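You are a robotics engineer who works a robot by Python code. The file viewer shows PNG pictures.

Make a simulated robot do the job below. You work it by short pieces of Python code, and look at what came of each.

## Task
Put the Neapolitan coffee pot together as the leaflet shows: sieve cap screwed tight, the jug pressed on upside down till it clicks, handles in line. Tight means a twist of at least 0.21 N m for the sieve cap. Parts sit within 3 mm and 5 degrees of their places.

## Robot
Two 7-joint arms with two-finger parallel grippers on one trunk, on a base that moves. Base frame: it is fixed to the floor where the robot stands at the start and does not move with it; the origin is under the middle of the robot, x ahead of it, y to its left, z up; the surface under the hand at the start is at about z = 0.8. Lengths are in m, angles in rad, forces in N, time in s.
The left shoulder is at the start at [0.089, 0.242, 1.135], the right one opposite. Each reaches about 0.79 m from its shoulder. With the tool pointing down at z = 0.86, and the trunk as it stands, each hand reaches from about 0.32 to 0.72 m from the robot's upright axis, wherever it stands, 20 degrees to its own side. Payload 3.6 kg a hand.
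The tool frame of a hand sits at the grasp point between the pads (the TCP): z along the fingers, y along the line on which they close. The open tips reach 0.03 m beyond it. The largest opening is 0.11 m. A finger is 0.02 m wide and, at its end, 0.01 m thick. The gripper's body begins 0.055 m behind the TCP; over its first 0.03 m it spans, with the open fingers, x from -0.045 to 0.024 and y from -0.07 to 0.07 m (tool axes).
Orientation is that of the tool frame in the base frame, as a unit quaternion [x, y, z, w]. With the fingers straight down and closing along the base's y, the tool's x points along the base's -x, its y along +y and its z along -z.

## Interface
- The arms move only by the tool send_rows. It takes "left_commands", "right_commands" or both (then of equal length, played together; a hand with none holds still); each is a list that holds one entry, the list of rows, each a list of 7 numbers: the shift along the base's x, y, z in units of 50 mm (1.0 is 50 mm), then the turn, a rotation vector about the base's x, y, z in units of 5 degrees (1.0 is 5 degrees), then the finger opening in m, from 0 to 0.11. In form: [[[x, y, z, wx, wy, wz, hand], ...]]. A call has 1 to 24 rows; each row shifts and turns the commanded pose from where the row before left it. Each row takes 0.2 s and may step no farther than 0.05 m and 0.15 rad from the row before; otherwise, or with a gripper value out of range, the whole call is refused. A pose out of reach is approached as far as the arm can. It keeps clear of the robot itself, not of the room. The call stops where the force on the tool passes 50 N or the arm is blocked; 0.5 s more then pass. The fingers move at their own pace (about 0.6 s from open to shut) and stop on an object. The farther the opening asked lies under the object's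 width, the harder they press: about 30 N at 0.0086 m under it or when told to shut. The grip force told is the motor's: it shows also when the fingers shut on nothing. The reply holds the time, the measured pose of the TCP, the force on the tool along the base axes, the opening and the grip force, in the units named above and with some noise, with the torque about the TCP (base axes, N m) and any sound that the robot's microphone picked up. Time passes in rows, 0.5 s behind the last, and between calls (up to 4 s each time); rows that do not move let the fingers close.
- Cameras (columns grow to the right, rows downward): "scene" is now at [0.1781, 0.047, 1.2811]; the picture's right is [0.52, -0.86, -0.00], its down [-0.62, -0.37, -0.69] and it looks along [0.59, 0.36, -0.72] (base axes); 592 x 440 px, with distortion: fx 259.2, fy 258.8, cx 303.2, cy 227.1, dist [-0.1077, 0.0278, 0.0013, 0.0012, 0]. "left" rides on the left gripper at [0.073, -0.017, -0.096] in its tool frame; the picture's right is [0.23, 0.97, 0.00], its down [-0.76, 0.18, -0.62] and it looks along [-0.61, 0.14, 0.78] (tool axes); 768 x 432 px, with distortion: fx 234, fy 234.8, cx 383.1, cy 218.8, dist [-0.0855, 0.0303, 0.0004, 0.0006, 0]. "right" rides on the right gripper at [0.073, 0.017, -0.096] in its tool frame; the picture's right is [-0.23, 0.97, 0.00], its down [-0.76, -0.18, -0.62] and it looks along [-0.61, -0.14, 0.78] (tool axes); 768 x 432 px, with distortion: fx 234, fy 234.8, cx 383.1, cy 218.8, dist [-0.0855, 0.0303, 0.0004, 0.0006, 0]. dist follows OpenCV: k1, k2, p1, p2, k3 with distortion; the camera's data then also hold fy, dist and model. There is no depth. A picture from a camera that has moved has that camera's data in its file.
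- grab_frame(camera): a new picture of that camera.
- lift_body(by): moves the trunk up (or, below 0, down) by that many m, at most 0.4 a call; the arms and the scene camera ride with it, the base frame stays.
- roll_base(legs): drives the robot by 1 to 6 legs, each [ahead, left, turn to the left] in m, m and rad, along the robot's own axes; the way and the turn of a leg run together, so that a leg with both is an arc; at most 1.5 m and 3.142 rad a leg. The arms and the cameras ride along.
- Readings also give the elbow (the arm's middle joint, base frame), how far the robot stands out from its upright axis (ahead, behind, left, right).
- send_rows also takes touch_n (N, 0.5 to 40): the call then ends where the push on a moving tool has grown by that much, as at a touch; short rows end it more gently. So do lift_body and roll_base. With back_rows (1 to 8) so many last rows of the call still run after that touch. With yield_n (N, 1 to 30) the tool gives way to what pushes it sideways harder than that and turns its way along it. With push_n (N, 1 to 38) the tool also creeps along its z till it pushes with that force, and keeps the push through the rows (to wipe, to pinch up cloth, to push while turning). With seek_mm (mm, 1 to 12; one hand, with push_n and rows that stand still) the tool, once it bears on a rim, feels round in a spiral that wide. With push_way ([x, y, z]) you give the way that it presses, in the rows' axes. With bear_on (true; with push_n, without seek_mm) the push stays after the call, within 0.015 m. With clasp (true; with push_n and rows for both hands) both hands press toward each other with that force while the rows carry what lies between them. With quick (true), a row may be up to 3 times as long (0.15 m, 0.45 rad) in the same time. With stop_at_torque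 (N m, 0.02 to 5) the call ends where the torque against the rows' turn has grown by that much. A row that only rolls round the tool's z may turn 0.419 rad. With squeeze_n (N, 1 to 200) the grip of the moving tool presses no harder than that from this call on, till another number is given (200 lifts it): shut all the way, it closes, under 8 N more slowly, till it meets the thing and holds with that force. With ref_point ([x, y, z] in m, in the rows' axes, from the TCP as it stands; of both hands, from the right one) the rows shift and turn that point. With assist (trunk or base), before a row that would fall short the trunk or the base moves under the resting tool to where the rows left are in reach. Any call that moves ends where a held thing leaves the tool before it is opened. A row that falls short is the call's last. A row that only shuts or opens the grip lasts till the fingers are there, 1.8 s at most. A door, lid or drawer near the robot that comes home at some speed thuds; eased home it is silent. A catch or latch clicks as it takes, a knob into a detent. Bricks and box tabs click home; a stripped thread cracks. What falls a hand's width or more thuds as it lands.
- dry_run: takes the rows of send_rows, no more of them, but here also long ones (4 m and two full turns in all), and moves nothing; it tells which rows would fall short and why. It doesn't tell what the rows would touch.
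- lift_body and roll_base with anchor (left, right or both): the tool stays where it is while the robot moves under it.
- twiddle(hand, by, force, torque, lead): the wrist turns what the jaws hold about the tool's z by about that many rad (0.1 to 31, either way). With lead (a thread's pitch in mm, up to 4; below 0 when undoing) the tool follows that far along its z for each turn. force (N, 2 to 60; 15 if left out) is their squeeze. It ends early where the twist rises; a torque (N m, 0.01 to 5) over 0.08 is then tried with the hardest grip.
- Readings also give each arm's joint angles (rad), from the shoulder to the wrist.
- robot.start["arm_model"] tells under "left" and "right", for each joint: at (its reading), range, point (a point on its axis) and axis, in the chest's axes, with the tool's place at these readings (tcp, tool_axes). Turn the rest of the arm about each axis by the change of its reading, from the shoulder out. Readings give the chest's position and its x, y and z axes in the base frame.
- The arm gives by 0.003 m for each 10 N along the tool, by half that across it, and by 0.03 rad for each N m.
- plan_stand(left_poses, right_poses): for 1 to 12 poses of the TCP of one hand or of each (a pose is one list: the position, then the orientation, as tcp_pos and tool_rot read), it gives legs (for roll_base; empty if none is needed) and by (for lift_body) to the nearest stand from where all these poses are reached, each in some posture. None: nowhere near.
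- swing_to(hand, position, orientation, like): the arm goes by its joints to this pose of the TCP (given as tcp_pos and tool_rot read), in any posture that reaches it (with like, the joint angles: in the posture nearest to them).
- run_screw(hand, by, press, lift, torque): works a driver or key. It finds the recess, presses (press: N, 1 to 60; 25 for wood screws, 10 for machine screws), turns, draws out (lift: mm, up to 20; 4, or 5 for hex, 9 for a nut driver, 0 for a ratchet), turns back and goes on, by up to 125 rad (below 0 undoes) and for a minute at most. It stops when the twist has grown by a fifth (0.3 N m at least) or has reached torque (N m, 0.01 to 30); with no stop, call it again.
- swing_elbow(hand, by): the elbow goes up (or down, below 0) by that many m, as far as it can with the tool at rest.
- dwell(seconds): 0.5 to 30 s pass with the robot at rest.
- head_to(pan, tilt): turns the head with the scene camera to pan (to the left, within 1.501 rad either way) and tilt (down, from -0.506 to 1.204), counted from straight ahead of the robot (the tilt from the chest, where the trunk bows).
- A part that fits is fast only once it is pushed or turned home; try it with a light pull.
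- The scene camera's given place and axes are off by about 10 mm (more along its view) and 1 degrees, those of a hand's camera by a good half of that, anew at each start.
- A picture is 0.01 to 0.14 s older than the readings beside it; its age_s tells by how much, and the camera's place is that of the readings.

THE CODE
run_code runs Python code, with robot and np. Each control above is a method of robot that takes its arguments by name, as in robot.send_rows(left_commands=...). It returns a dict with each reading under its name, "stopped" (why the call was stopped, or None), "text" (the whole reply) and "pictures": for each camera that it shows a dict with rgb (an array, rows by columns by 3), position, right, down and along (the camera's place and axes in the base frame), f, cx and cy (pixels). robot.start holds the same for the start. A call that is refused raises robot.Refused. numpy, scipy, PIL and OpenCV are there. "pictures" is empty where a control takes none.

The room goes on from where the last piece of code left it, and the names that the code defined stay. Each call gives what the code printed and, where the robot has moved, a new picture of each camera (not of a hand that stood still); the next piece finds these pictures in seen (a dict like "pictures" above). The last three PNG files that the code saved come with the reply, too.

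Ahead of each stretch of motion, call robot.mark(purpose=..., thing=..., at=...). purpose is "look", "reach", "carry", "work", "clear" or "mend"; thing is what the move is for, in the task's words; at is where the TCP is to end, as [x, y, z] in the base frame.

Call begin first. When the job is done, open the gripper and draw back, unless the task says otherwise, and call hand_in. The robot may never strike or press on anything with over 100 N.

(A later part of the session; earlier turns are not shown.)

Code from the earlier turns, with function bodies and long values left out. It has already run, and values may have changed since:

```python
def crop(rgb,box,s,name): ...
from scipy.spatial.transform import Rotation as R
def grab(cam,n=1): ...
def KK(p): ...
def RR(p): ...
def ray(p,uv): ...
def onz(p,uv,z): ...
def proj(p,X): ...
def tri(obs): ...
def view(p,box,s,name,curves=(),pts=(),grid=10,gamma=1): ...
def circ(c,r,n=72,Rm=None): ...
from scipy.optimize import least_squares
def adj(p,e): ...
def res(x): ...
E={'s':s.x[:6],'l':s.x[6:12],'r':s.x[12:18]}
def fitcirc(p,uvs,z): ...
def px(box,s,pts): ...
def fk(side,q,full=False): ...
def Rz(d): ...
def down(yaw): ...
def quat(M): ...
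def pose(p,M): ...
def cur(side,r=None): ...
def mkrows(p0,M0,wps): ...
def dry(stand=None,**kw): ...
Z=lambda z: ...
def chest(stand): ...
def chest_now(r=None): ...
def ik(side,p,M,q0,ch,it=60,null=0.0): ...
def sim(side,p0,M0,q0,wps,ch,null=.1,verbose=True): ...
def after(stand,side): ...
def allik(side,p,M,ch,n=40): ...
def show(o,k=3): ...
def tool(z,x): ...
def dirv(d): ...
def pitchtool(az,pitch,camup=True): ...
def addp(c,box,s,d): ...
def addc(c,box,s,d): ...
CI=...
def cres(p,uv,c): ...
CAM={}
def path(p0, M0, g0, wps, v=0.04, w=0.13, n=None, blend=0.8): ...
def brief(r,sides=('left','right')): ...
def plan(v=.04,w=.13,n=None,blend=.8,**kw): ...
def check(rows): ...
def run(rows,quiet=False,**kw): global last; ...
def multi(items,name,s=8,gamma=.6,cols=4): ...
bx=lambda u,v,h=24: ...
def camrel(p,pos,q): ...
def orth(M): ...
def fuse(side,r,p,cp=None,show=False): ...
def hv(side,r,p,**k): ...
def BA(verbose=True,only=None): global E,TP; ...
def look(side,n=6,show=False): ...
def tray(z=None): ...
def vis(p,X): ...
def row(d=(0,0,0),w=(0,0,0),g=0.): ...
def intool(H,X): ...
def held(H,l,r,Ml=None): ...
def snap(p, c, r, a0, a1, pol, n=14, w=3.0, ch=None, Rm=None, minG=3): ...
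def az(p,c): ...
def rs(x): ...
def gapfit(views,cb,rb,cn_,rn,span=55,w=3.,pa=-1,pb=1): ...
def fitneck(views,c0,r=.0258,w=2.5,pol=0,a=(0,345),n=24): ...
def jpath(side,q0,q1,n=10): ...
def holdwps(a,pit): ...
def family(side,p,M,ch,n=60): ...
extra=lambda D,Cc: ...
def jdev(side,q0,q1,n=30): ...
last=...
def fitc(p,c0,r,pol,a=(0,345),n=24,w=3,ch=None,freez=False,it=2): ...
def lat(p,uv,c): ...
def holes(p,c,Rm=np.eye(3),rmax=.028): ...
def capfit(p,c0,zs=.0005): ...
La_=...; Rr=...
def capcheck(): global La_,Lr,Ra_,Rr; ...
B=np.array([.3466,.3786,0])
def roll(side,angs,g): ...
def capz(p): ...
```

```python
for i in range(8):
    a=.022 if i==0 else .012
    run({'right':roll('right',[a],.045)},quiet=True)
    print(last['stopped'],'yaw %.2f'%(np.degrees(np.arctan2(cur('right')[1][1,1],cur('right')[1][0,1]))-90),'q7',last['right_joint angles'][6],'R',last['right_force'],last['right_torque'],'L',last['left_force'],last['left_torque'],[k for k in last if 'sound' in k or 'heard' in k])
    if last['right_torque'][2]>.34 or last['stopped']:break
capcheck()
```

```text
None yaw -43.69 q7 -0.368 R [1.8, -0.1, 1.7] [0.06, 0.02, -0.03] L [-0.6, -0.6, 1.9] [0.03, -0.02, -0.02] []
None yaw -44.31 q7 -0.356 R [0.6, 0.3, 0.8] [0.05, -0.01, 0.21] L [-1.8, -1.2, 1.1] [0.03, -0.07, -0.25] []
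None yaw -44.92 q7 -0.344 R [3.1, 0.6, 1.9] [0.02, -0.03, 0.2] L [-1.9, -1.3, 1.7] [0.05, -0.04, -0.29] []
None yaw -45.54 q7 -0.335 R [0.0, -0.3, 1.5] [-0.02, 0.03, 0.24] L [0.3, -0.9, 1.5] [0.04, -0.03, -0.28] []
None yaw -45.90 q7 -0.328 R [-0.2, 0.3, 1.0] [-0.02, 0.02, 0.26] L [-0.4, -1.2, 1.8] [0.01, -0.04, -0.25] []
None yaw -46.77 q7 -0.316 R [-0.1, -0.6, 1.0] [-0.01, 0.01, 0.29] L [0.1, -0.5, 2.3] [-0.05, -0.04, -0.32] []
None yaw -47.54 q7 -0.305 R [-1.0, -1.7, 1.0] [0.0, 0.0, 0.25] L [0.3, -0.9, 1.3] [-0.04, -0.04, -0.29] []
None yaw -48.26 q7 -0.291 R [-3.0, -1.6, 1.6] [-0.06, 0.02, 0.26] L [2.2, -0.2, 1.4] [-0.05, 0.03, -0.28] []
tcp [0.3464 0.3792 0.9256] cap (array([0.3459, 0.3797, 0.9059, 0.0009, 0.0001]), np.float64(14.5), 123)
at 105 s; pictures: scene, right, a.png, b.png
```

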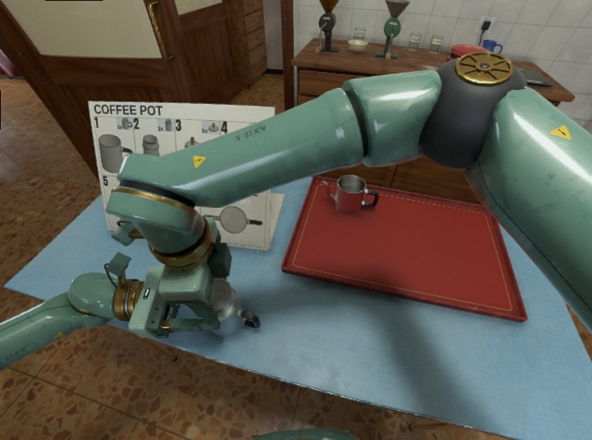

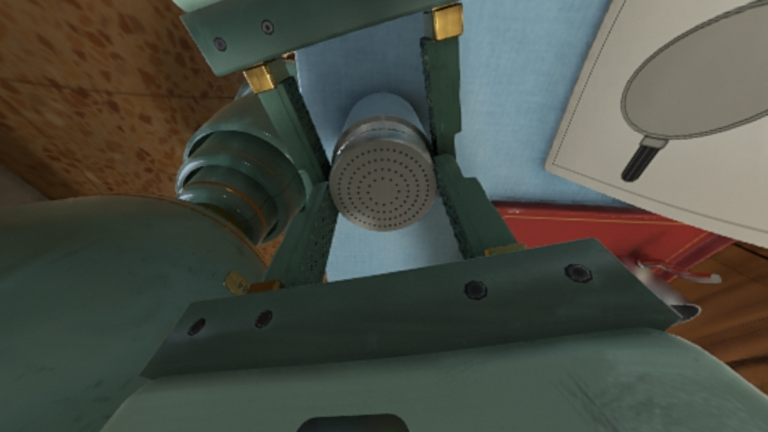

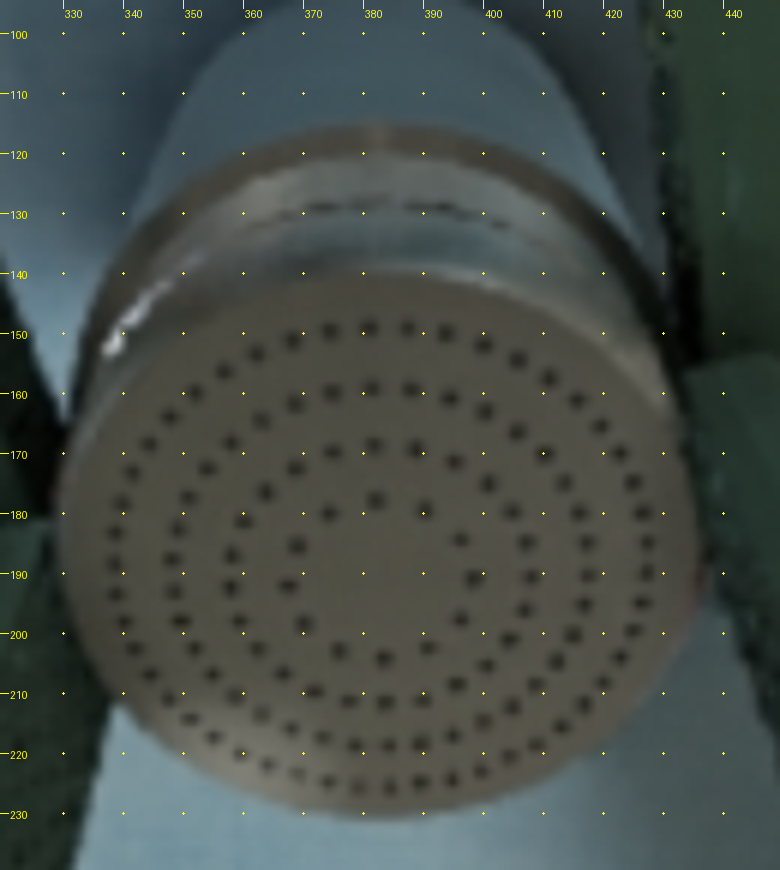

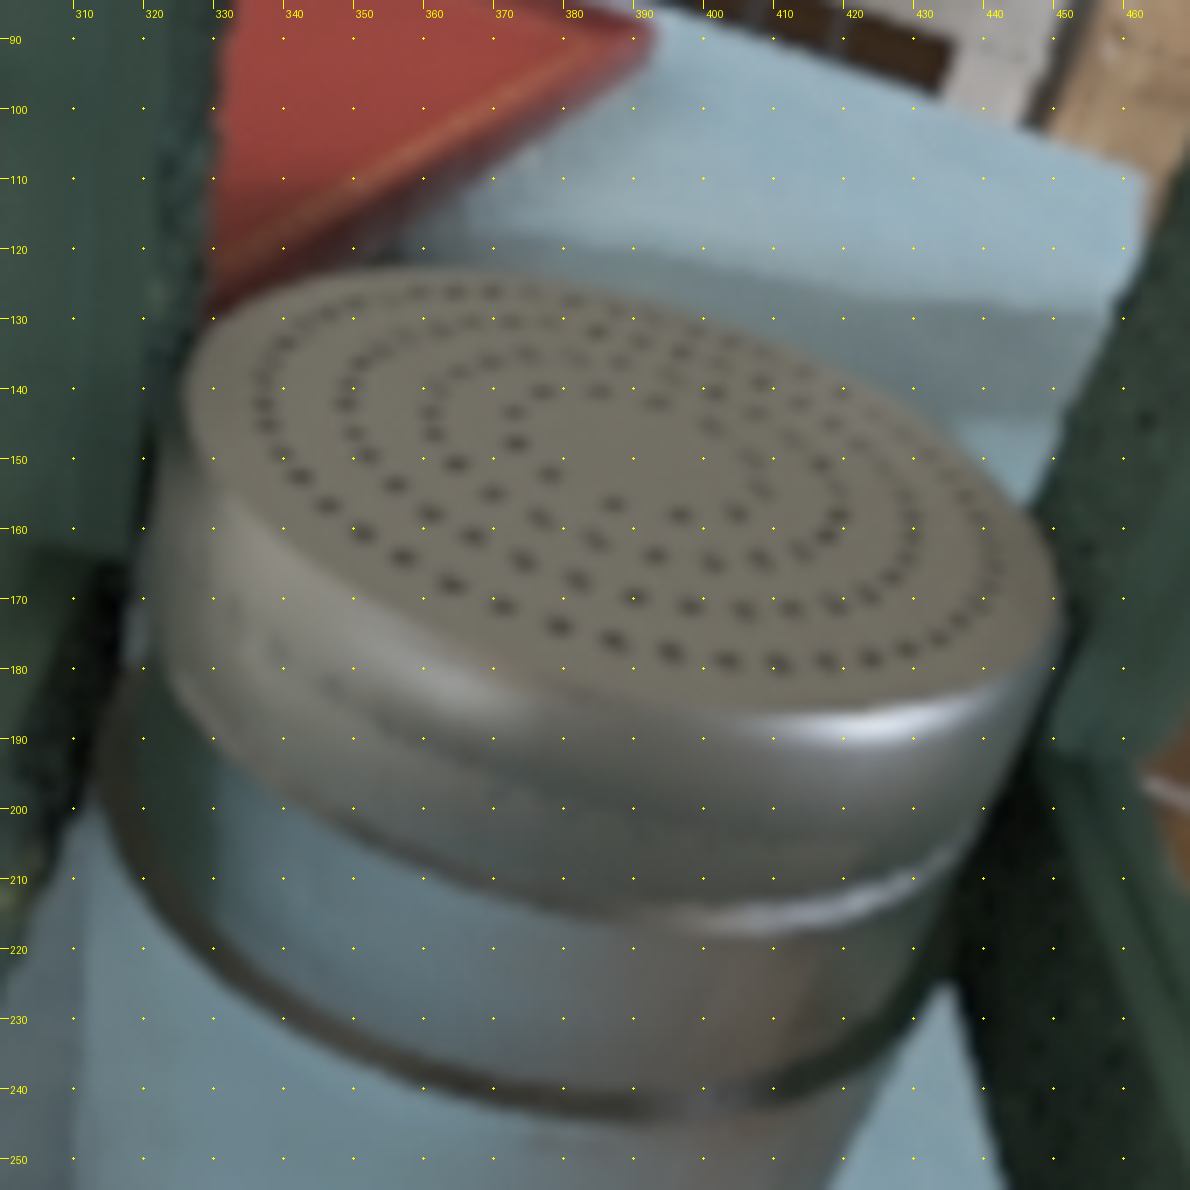

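```python
run({'right':roll('right',[.022]*4,.045)})
print(last['text'])
capcheck()
```

```text
t 105.6 stopped: None
right [0.347  0.3786 0.9273] z [ 0.003 -0.004 -1.   ] yaw -53.7 F [-0.9, -1.4, 0.7] T [-0.05, -0.02, 0.05] open 0.0606 29.9 q [1.95, -0.195, -1.798, 1.566, -1.845, 1.571, -0.206]
   right joints allow a turn about the tool's z of : [3.665, -2.793]
t: 105.6
left_tcp_pos: [0.3326, 0.3944, 0.8828]
left_tool_rot: [0.663, -0.294, 0.629, 0.281]
left_force: [0.3, 0.0, 0.9]
left_torque: [-0.03, -0.03, -0.11]
left_opening: 0.0672
left_gripper_force: 29.7
left_joint angles: [0.545, 1.089, -0.922, 1.939, -0.719, 0.984, -2.149]
left_elbow: [-0.0678, 0.5138, 0.9865]
right_tcp_pos: [0.347, 0.3786, 0.9273]
right_tool_rot: [0.452, 0.892, -0.001, 0.002]
right_force: [-0.9, -1.4, 0.7]
right_torque: [-0.05, -0.02, 0.05]
right_opening: 0.0606
right_gripper_force: 29.9
right_joint angles: [1.95, -0.195, -1.798, 1.566, -1.845, 1.571, -0.206]
right_elbow: [0.5453, 0.1829, 1.1858]
right joints allow a turn about the tool's z of: [3.665, -2.793]
trunk travel left (down, up): [-0.253, 0.51]
robot x, y, heading: [0.1584, 0.0344, 0.746]
stands out: [0.453, 0.289, 0.583, 0.304]
chest position: [0.2087, 0.0806, 1.1391]
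chest axes: [[0.7212, 0.6653, -0.1931], [-0.678, 0.735, -0.0001], [0.1419, 0.131, 0.9812]]
head pan, tilt: [-0.08, 0.85]
tcp [0.3467 0.3793 0.9267] cap (array([ 0.3464,  0.3797,  0.9069, -0.0006,  0.0045]), np.float64(26.5), 128)
at 106 s; pictures: scene, right, a.png, b.png
```

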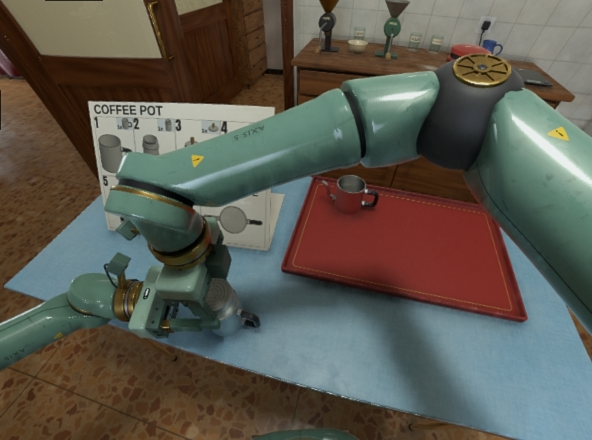

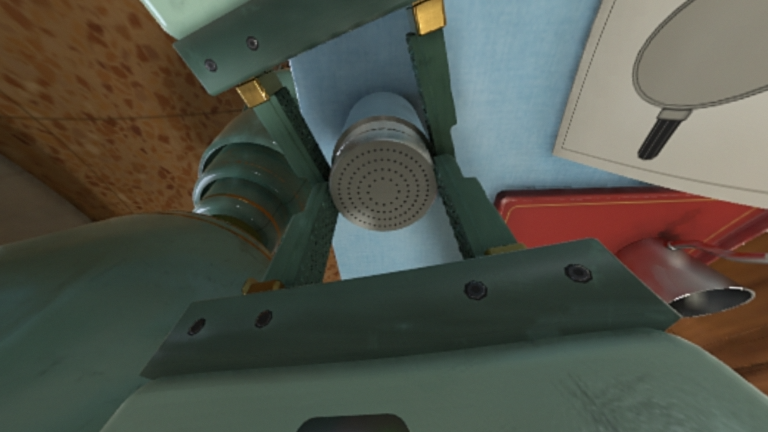

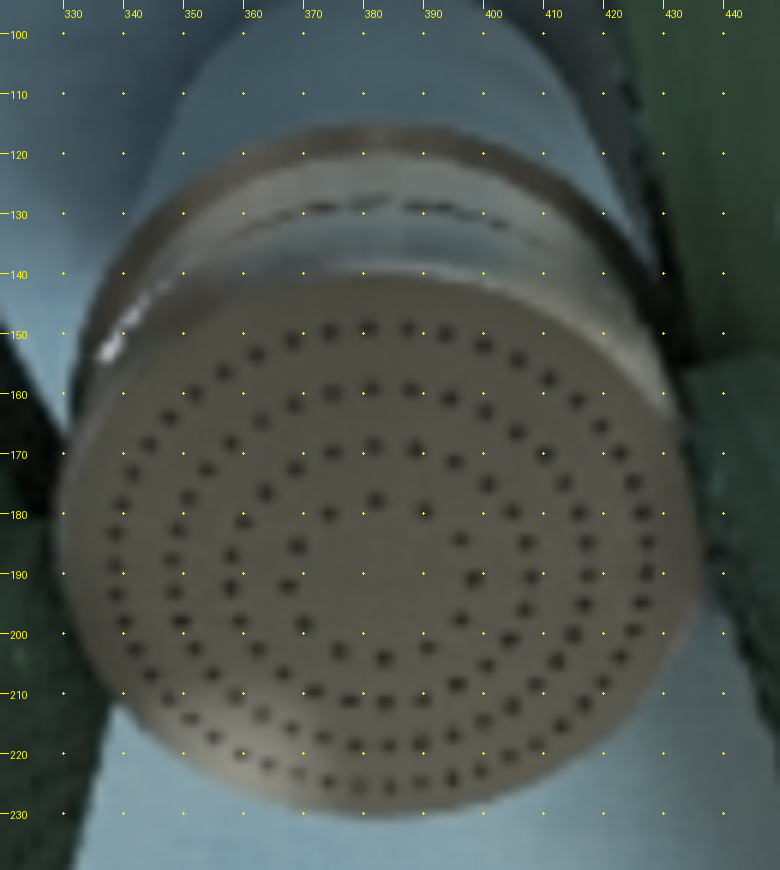

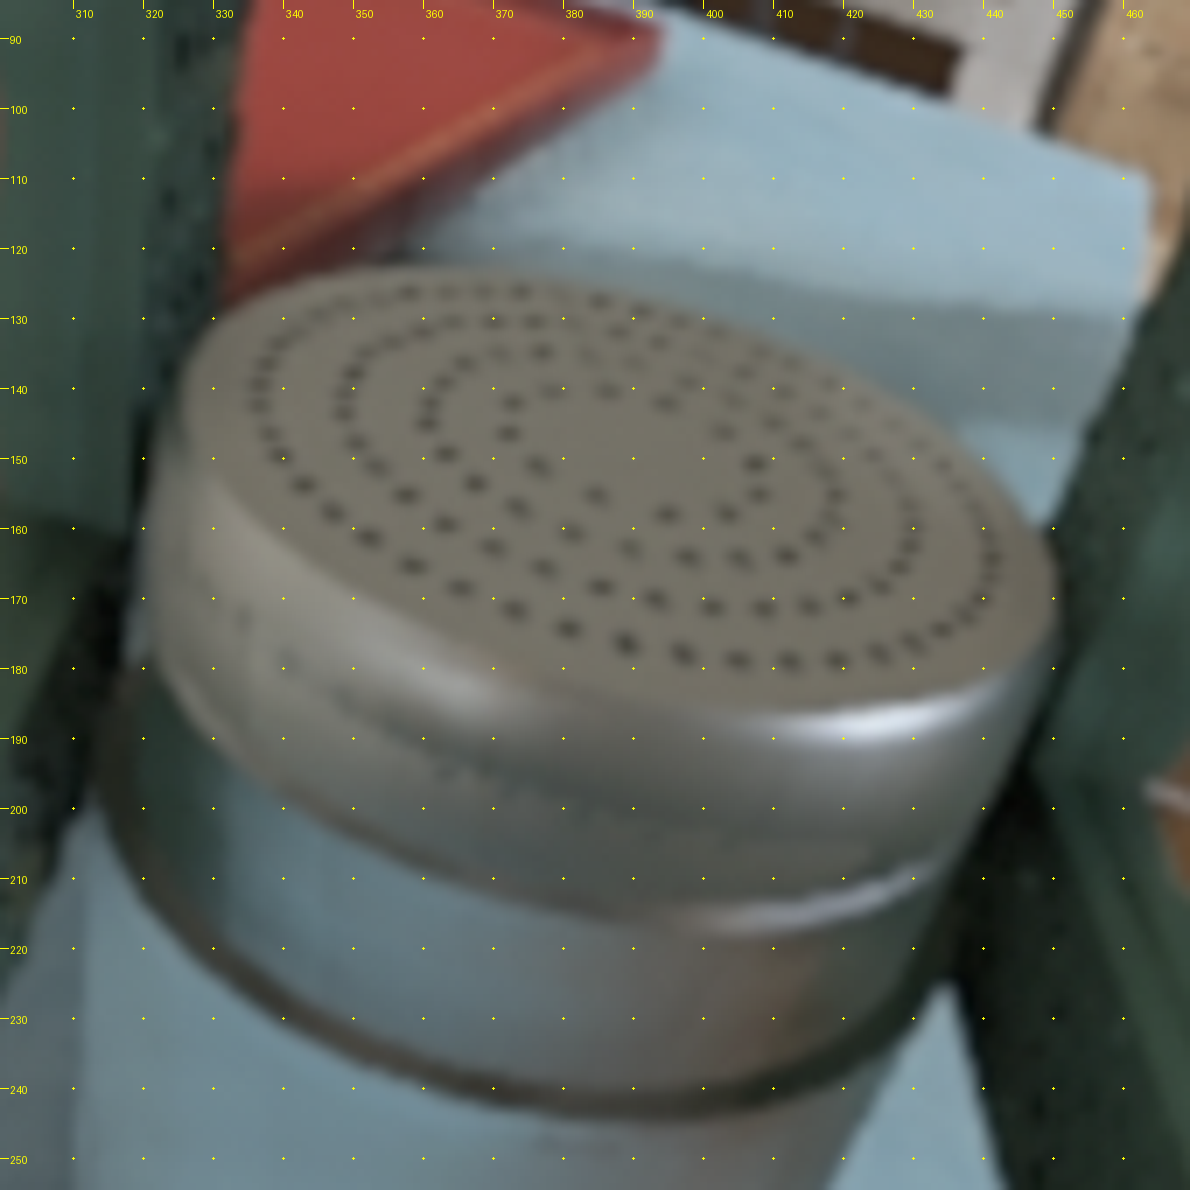

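```python
def step(a):
    run({'right':roll('right',[a],.045)},quiet=True)
    print(last['stopped'],'yaw %.2f'%(np.degrees(np.arctan2(cur('right')[1][1,1],cur('right')[1][0,1]))-90),'R',last['right_force'],last['right_torque'],'L',last['left_force'],last['left_torque'],last['left_opening'],[(k,last[k]) for k in last if k not in robot.start and 'allow' not in k])
    return (last['right_torque'][2]-last['left_torque'][2])/2
for i in range(4):
    if step(.014)>.33:break
```

```text
None yaw -54.36 R [-1.4, -1.4, 0.7] [-0.02, 0.0, 0.08] L [0.7, 0.5, 1.1] [-0.05, -0.02, -0.08] 0.0671 []
None yaw -55.44 R [-1.1, -0.1, 0.2] [-0.05, 0.01, 0.03] L [1.0, -0.2, 1.2] [0.0, -0.05, -0.02] 0.0671 []
None yaw -56.21 R [-0.6, 0.2, -0.4] [-0.06, -0.01, -0.01] L [1.4, 0.7, 2.8] [0.05, -0.06, 0.02] 0.0671 []
None yaw -57.13 R [-0.3, 0.0, 0.7] [0.01, -0.01, -0.03] L [0.1, -0.1, 2.8] [0.05, -0.07, -0.04] 0.067 []
at 108 s; pictures: scene, right
```

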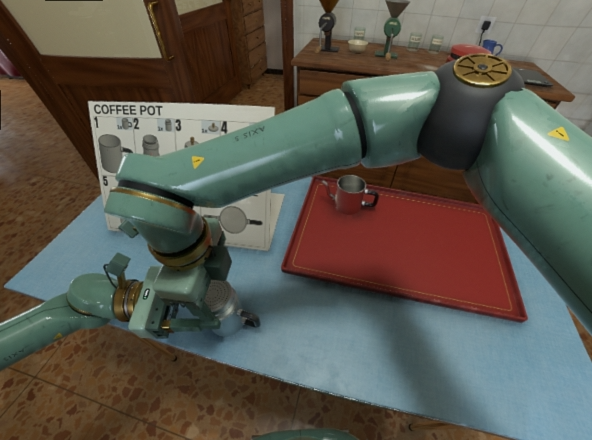

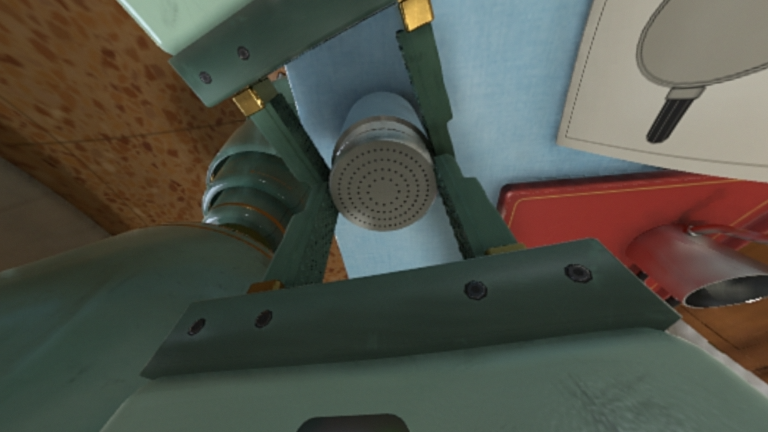

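```python
def pstep(angs,f):
    run({'right':roll('right',angs,.045)},quiet=True,push_n=f)
    print(last['stopped'],last['right_tcp_pos'],'yaw %.2f'%(np.degrees(np.arctan2(cur('right')[1][1,1],cur('right')[1][0,1]))-90),'R',last['right_force'],last['right_torque'],'L',last['left_force'],last['left_torque'],last['left_opening'],[(k,last[k]) for k in last if k not in robot.start and 'allow' not in k])
    return (last['right_torque'][2])
robot.mark(purpose='work',thing='sieve cap, screwed tight',at=[.3466,.379,.926])
for i in range(6):
    if pstep(([0,0,0] if i==0 else [])+[.025]*3,22)>.36 or last['stopped']:break
capcheck()
```

```text
None [0.346, 0.3795, 0.9233] yaw -60.67 R [0.3, -0.3, 21.7] [-0.04, 0.03, 0.36] L [1.1, 4.0, 1.2] [0.03, -0.05, -0.13] 0.0671 []
None [0.3459, 0.3793, 0.9232] yaw -64.84 R [-1.1, -0.8, 20.6] [-0.08, 0.02, 0.48] L [1.2, 2.4, 1.9] [0.05, -0.14, -0.29] 0.0672 []
tcp [0.3463 0.38   0.9228] cap (array([ 0.346 ,  0.3806,  0.9057,  0.0014, -0.006 ]), np.float64(27.6), 128)
at 110 s; pictures: scene, right, a.png, b.png
```

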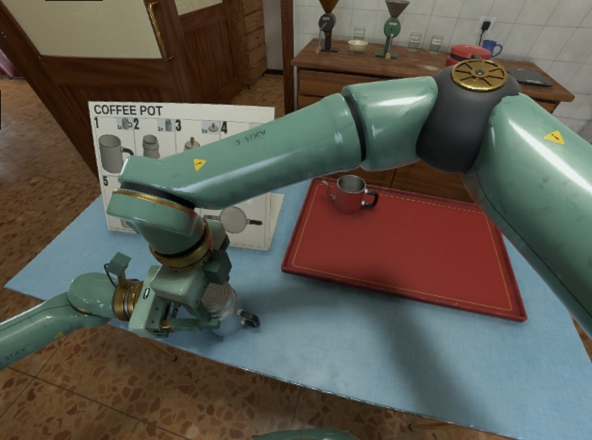

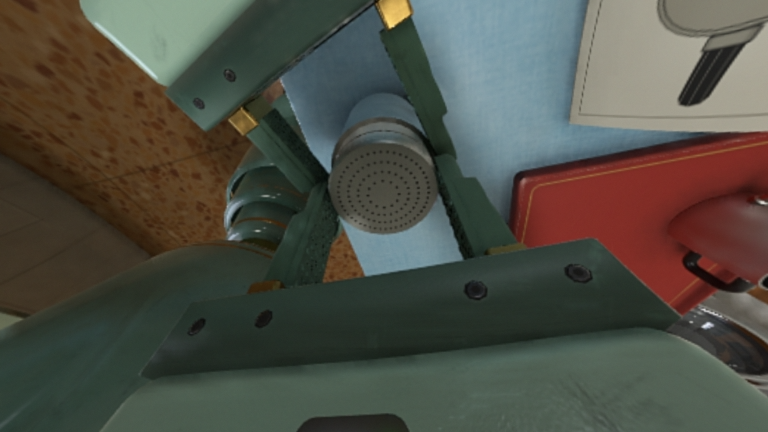

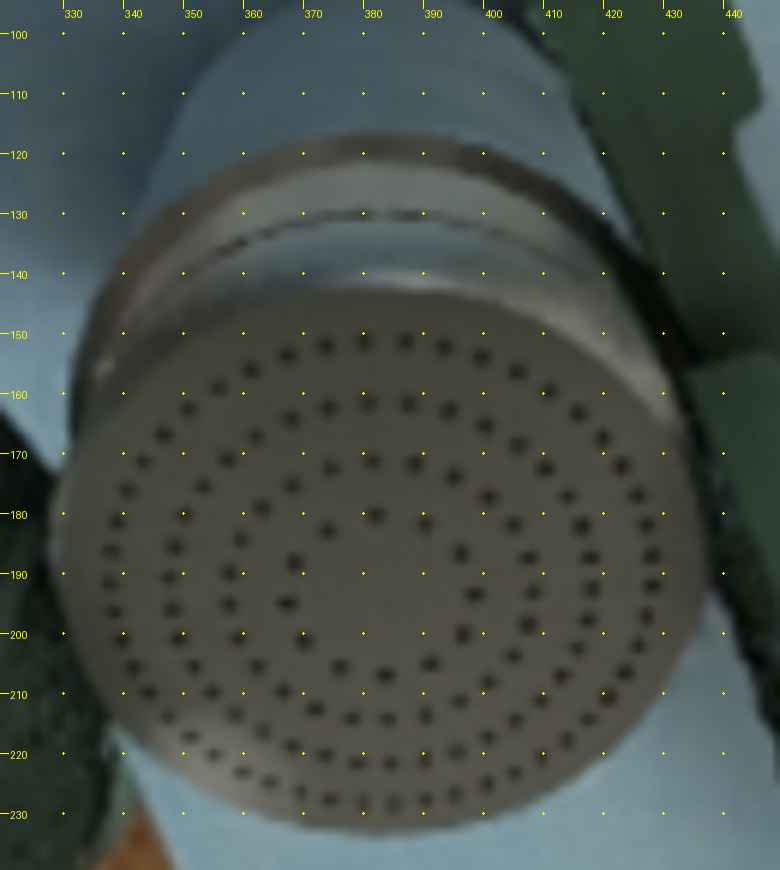

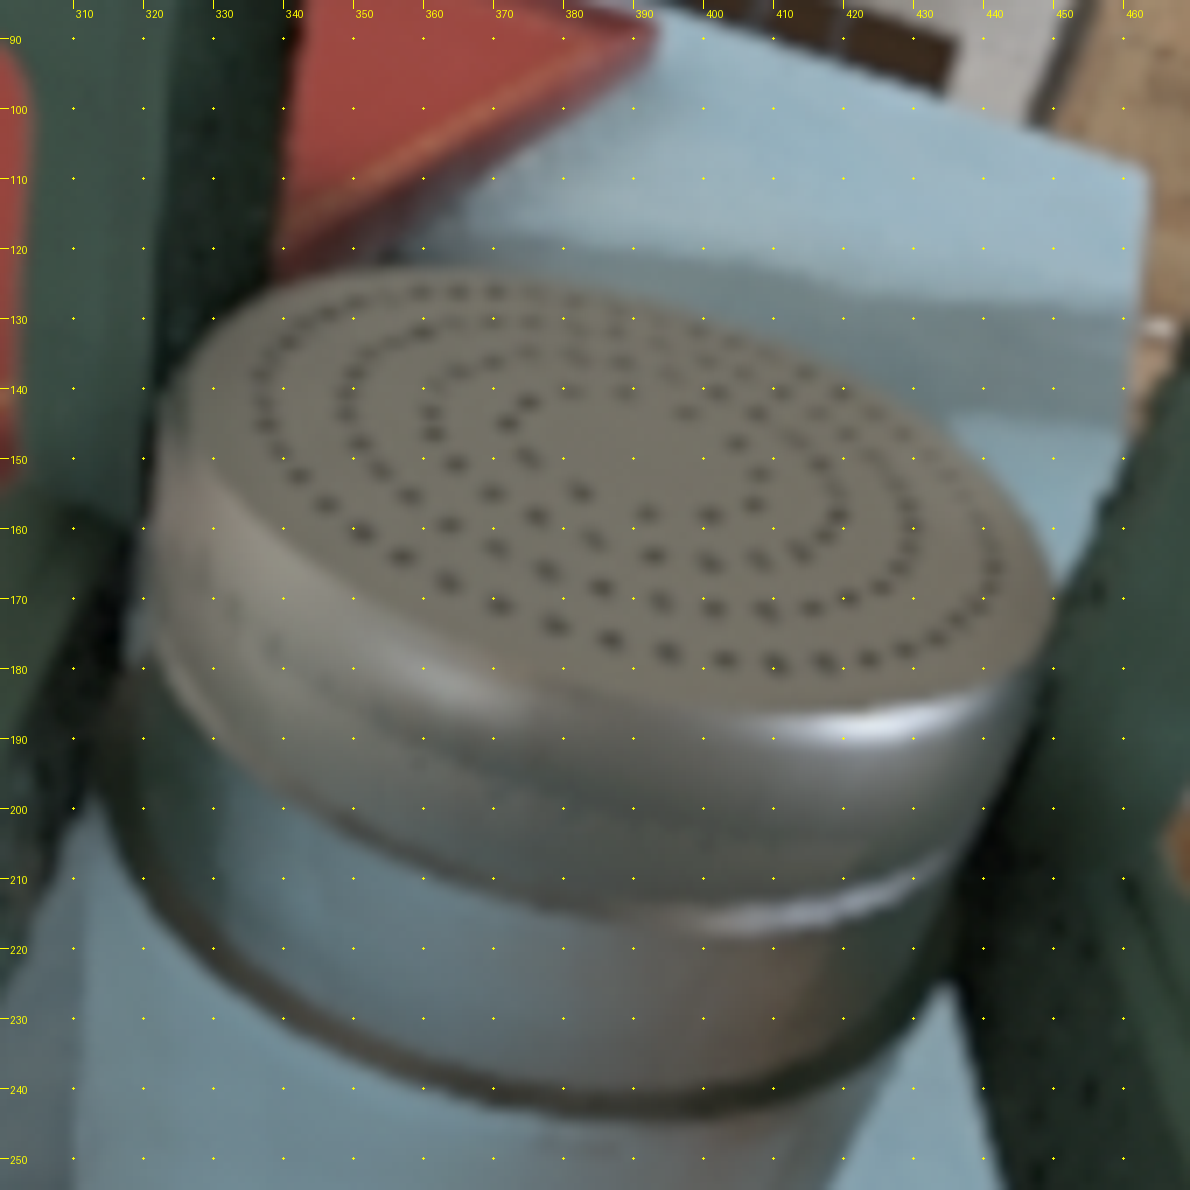

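```python
J=np.r_[CI['jugo'][:2],0]
def azof(p,uv,z,c):
    X=onz(p,uv,z)[:,:2]-c[:2];return np.round(np.c_[np.degrees(np.arctan2(X[:,1],X[:,0])),np.linalg.norm(X,axis=1)*1000],1)
print('spout',azof(CAM['R17'],px((0,0),5,[(917,1012),(922,870)]),.8735,J))
print('spout low',azof(CAM['R17'],px((0,0),5,[(1035,570),(1035,690)]),.827,J))
print('handle',azof(CAM['R11'],px((485,0),5,[(390,1000),(230,1110)]),.867,J),azof(CAM['R11'],px((485,0),5,[(232,848),(120,950)]),.826,J))
hj=-66.
def hand_frames(a_az,el,roll):
    a=dirv(a_az)*np.cos(np.radians(el))+Z(np.sin(np.radians(el)))
    h=R.from_rotvec(a*np.radians(roll)).apply(dirv(a_az-90));s=np.cross(a,h)
    return a,tool(-a,-(h+s)),tool(a,h-s)
ch=chest_now();g=.09
for H,a_az,el in(([.48,.30,1.03],-50,0),([.52,.30,1.05],-55,10),([.50,.28,1.03],-45,20),([.52,.26,1.05],-35,10)):
    H=np.array(H);a,MR,ML=hand_frames(a_az,el,0);print(H,a_az,el)
    wr=[(B+Z(.98),down(-65),g),(J+Z(.95),down(hj+45),g),(J+Z(.869),down(hj+45),g),(J+Z(.95),down(hj+45),g),(H+a*.027,MR,g),(H+a*.1,MR,g)]
    wl=[(cur('left')[0]+Z(.06),cur('left')[1],g),(H-a*.09,ML,g),(H-a*.02,ML,g),(B+Z(1.0),down(158),g),(B+Z(.935),down(158),g)]
    sim('right',*cur('right'),last['right_joint angles'],wr,ch);print();sim('left',*cur('left'),last['left_joint angles'],wl,ch)
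    dry(right=wr[:5]+[wr[4],wr[5],wr[5],wr[5]],left=[(*cur('left'),g),wl[0],wl[0],wl[0],wl[1],wl[2],wl[2],wl[3],wl[4]])
```

```text
spout [[116.1  71.7]
 [126.4  55.5]]
spout low [[118.   37.4]
 [109.9  52.5]]
handle [[-73.4  38. ]
 [-72.8  59.2]] [[-70.1  37.5]
 [-68.7  58.2]]
[0.48 0.3  1.03] -50 0
[0.347 0.379 0.98 ] q [ 2.05 -0.17 -1.72  1.56 -1.78  1.65 -0.07] err 0.000 0.000 elbow [0.54 0.17 1.22]
[0.745 0.368 0.95 ] q [ 1.91  0.19 -1.96  0.77 -1.73  1.71 -2.02] err 0.000 0.000 elbow [0.64 0.1  1.17]
[0.745 0.368 0.869] q [ 1.75  0.16 -1.93  0.71 -1.77  1.58 -1.98] err 0.000 0.000 elbow [0.63 0.11 1.12]
[0.745 0.368 0.95 ] q [ 1.9   0.19 -1.92  0.77 -1.78  1.73 -2.03] err 0.000 0.000 elbow [0.64 0.1  1.17]
[0.497 0.279 1.03 ] q [ 1.01  0.94 -1.05  2.15 -0.81  0.54 -0.64] err 0.000 0.000 elbow [ 0.66 -0.15  1.01]
[0.544 0.223 1.03 ] q [ 0.83  1.12 -0.84  2.14 -0.67  0.77 -0.88] err 0.000 0.000 elbow [ 0.65 -0.21  1.02]

[0.332 0.394 0.943] q [ 0.58  1.16 -0.83  2.07 -0.71  0.94 -1.98] err 0.000 0.000 elbow [-0.08  0.52  1.01]
[0.422 0.369 1.03 ] q [ 0.81  0.84 -0.75  2.06 -1.04  0.89 -2.2 ] err 0.000 0.000 elbow [0.02 0.53 0.97]
[0.467 0.315 1.03 ] q [ 0.91  0.68 -0.89  2.06 -1.21  0.74 -1.99] err 0.000 0.000 elbow [0.07 0.52 0.95]
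[0.347 0.379 1.   ] q [ 1.95  0.68 -1.57  2.25 -2.    1.91 -0.17] err 0.000 0.000 elbow [0.13 0.57 1.18]
[0.347 0.379 0.935] q [ 1.85  0.67 -1.7   2.27 -2.12  1.77 -0.09] err 0.000 0.000 elbow [0.13 0.57 1.15]
every row is in reach
[0.52 0.3  1.05] -55 10
[0.347 0.379 0.98 ] q [ 2.05 -0.17 -1.72  1.56 -1.78  1.65 -0.07] err 0.000 0.000 elbow [0.54 0.17 1.22]
[0.745 0.368 0.95 ] q [ 1.91  0.19 -1.96  0.77 -1.73  1.71 -2.02] err 0.000 0.000 elbow [0.64 0.1  1.17]
[0.745 0.368 0.869] q [ 1.75  0.16 -1.93  0.71 -1.77  1.58 -1.98] err 0.000 0.000 elbow [0.63 0.11 1.12]
[0.745 0.368 0.95 ] q [ 1.9   0.19 -1.92  0.77 -1.78  1.73 -2.03] err 0.000 0.000 elbow [0.64 0.1  1.17]
[0.535 0.278 1.055] q [ 1.25  1.03 -1.13  2.16 -1.04  0.56 -0.27] err 0.000 0.000 elbow [ 0.68 -0.16  1.06]
[0.576 0.219 1.067] q [ 1.1   1.23 -0.94  2.16 -0.82  0.76 -0.55] err 0.000 0.000 elbow [ 0.66 -0.22  1.07]

[0.332 0.394 0.943] q [ 0.58  1.16 -0.83  2.07 -0.71  0.94 -1.98] err 0.000 0.000 elbow [-0.08  0.52  1.01]
[0.469 0.373 1.034] q [ 0.84  0.6  -0.73  1.8  -0.98  1.08 -2.41] err 0.000 0.000 elbow [0.08 0.51 0.94]
[0.509 0.316 1.047] q [ 0.89  0.46 -0.81  1.82 -1.09  0.92 -2.25] err 0.000 0.000 elbow [0.13 0.49 0.93]
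[0.347 0.379 1.   ] q [ 1.98  0.68 -1.6   2.25 -1.97  1.88 -0.16] err 0.000 0.000 elbow [0.13 0.57 1.19]
[0.347 0.379 0.935] q [ 1.87  0.67 -1.73  2.27 -2.1   1.74 -0.08] err 0.000 0.000 elbow [0.13 0.57 1.16]
every row is in reach
[0.5  0.28 1.03] -45 20
[0.347 0.379 0.98 ] q [ 2.05 -0.17 -1.72  1.56 -1.78  1.65 -0.07] err 0.000 0.000 elbow [0.54 0.17 1.22]
[0.745 0.368 0.95 ] q [ 1.91  0.19 -1.96  0.77 -1.73  1.71 -2.02] err 0.000 0.000 elbow [0.64 0.1  1.17]
[0.745 0.368 0.869] q [ 1.75  0.16 -1.93  0.71 -1.77  1.58 -1.98] err 0.000 0.000 elbow [0.63 0.11 1.12]
[0.745 0.368 0.95 ] q [ 1.9   0.19 -1.92  0.77 -1.78  1.73 -2.03] err 0.000 0.000 elbow [0.64 0.1  1.17]
[0.518 0.262 1.039] q [ 1.36  1.01 -1.2   2.13 -1.13  0.83 -0.32] err 0.000 0.000 elbow [ 0.69 -0.15  1.07]
[0.566 0.214 1.064] q [ 1.33  1.18 -1.08  2.09 -0.98  1.04 -0.54] err 0.000 0.000 elbow [ 0.67 -0.2   1.09]

[0.332 0.394 0.943] q [ 0.58  1.16 -0.83  2.07 -0.71  0.94 -1.98] err 0.000 0.000 elbow [-0.08  0.52  1.01]
[0.44  0.34  0.999] q [ 0.49  0.57 -0.62  1.97 -0.91  0.87 -2.58] err 0.000 0.000 elbow [0.03 0.45 0.88]
[0.487 0.293 1.023] q [ 0.59  0.42 -0.73  1.97 -1.06  0.7  -2.38] err 0.000 0.000 elbow [0.08 0.44 0.88]
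[0.347 0.379 1.   ] q [ 1.84  0.67 -1.46  2.25 -2.1   2.04 -0.23] err 0.000 0.000 elbow [0.13 0.57 1.16]
[0.347 0.379 0.935] q [ 1.77  0.68 -1.62  2.27 -2.19  1.86 -0.13] err 0.000 0.000 elbow [0.13 0.57 1.14]
every row is in reach
[0.52 0.26 1.05] -35 10
[0.347 0.379 0.98 ] q [ 2.05 -0.17 -1.72  1.56 -1.78  1.65 -0.07] err 0.000 0.000 elbow [0.54 0.17 1.22]
[0.745 0.368 0.95 ] q [ 1.91  0.19 -1.96  0.77 -1.73  1.71 -2.02] err 0.000 0.000 elbow [0.64 0.1  1.17]
[0.745 0.368 0.869] q [ 1.75  0.16 -1.93  0.71 -1.77  1.58 -1.98] err 0.000 0.000 elbow [0.63 0.11 1.12]
[0.745 0.368 0.95 ] q [ 1.9   0.19 -1.92  0.77 -1.78  1.73 -2.03] err 0.000 0.000 elbow [0.64 0.1  1.17]
[0.542 0.245 1.055] q [ 1.31  1.01 -1.16  1.96 -0.81  1.1  -0.82] err 0.000 0.000 elbow [ 0.68 -0.15  1.06]
[0.601 0.204 1.067] q [ 1.3   1.12 -1.1   1.83 -0.8   1.36 -0.98] err 0.000 0.000 elbow [ 0.68 -0.18  1.08]

[0.332 0.394 0.943] q [ 0.58  1.16 -0.83  2.07 -0.71  0.94 -1.98] err 0.000 0.000 elbow [-0.08  0.52  1.01]
[0.447 0.311 1.034] q [ 0.75  0.77 -0.93  2.26 -1.14  0.23 -1.93] err 0.000 0.000 elbow [0.03 0.51 0.94]
[0.504 0.271 1.047] q [ 1.21  0.65 -1.4   2.16 -1.15 -0.15 -1.61] err 0.000 0.000 elbow [0.11 0.55 1.  ]
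[0.347 0.379 1.   ] q [ 2.58  0.49 -2.25  2.25  2.38 -1.18 -2.58] err 0.000 0.000 elbow [0.13 0.5  1.33]
[0.347 0.379 0.935] q [ 2.24  0.56 -2.12  2.27  2.08 -1.3  -2.35] err 0.000 0.000 elbow [0.15 0.55 1.25]
every row is in reach
at 110 s; pictures: scene
```

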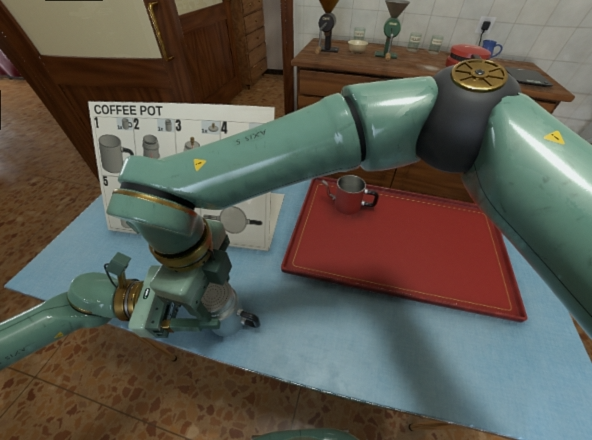

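```python
robot.mark(purpose='clear',thing='sieve cap',at=[.346,.379,.96])
run({'right':[row((0,0,.009),g=.045),row((0,0,.001),g=.08),row((0,0,.015),g=.088)],'left':[row(g=.05),row(g=.05),row(g=.09)]})
p0,M0=cur('right')
rows=plan(right=[(np.array([.39,.37,.98]),down(-60),.09),(np.array([.68,.35,.965]),down(-28),.09),(J+Z(.93),down(hj+45),.09)],blend=.7)
if check(rows):
    robot.mark(purpose='reach',thing='jug',at=[float(J[0]),float(J[1]),.87])
    run(rows)
R30,R30a=look('right',show=True);L30,L30a=look('left');S30=grab('scene',8);S30a=adj(S30,E['s'])
def hline(c,h,z,r0=.034,r1=.07):return np.array([np.r_[c[:2],z]+dirv(h)*r for r in np.linspace(r0,r1,6)])
view(R30a,(265,45,525,245),5,'a.png',curves=[circ(CI['jugo'][:3],.034),hline(J,hj,.867),hline(J,hj+180,.8735)],gamma=.8)
view(S30a,(180,265,275,345),12,'b.png',curves=[circ(B+Z(.9057),.030),circ(B+Z(.8775),.0337),hline(B,-67,.8635)],gamma=.8)
view(L30a,(280,100,480,300),5,'c.png',gamma=.8)
```

```text
t 111.0 stopped: None
right [0.3462 0.3801 0.9388] z [ 0.001 -0.003 -1.   ] yaw -65.6 F [-0.3, 0.1, 1.8] T [0.0, -0.02, 0.01] open 0.088 0.1 q [1.963, -0.187, -1.77, 1.574, -1.847, 1.6, -0.01]
left [0.3331 0.3947 0.884 ] z [ 0.669 -0.741 -0.052] yaw -227.9 F [-0.1, -0.3, 0.5] T [-0.03, 0.01, 0.0] open 0.0902 0.1 q [0.538, 1.093, -0.916, 1.944, -0.714, 0.977, -2.152]
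   left joints allow a turn about the tool's z of : [1.047, -5.934]
   right joints allow a turn about the tool's z of : [3.491, -2.967]
12 rows: every row is in reach
t 114.0 stopped: None
right [0.7436 0.3673 0.9325] z [ 0.002  0.002 -1.   ] yaw -21.1 F [-0.3, 0.2, 0.3] T [0.0, -0.02, -0.04] open 0.088 0.0 q [1.902, 0.194, -2.009, 0.805, -1.681, 1.646, -1.979]
   right joints allow a turn about the tool's z of : [5.061, -0.873]
tcp [0.7436 0.3673 0.9325] [0.7455 0.3675 0.9316] [0.7444 0.3675 0.9309] z [ 0.0023  0.0016 -1.    ] [ 0.0029  0.0002 -1.    ] [ 0.0038 -0.0001 -1.    ]
at 114 s; pictures: scene, right, left, a.png, b.png, c.png
```

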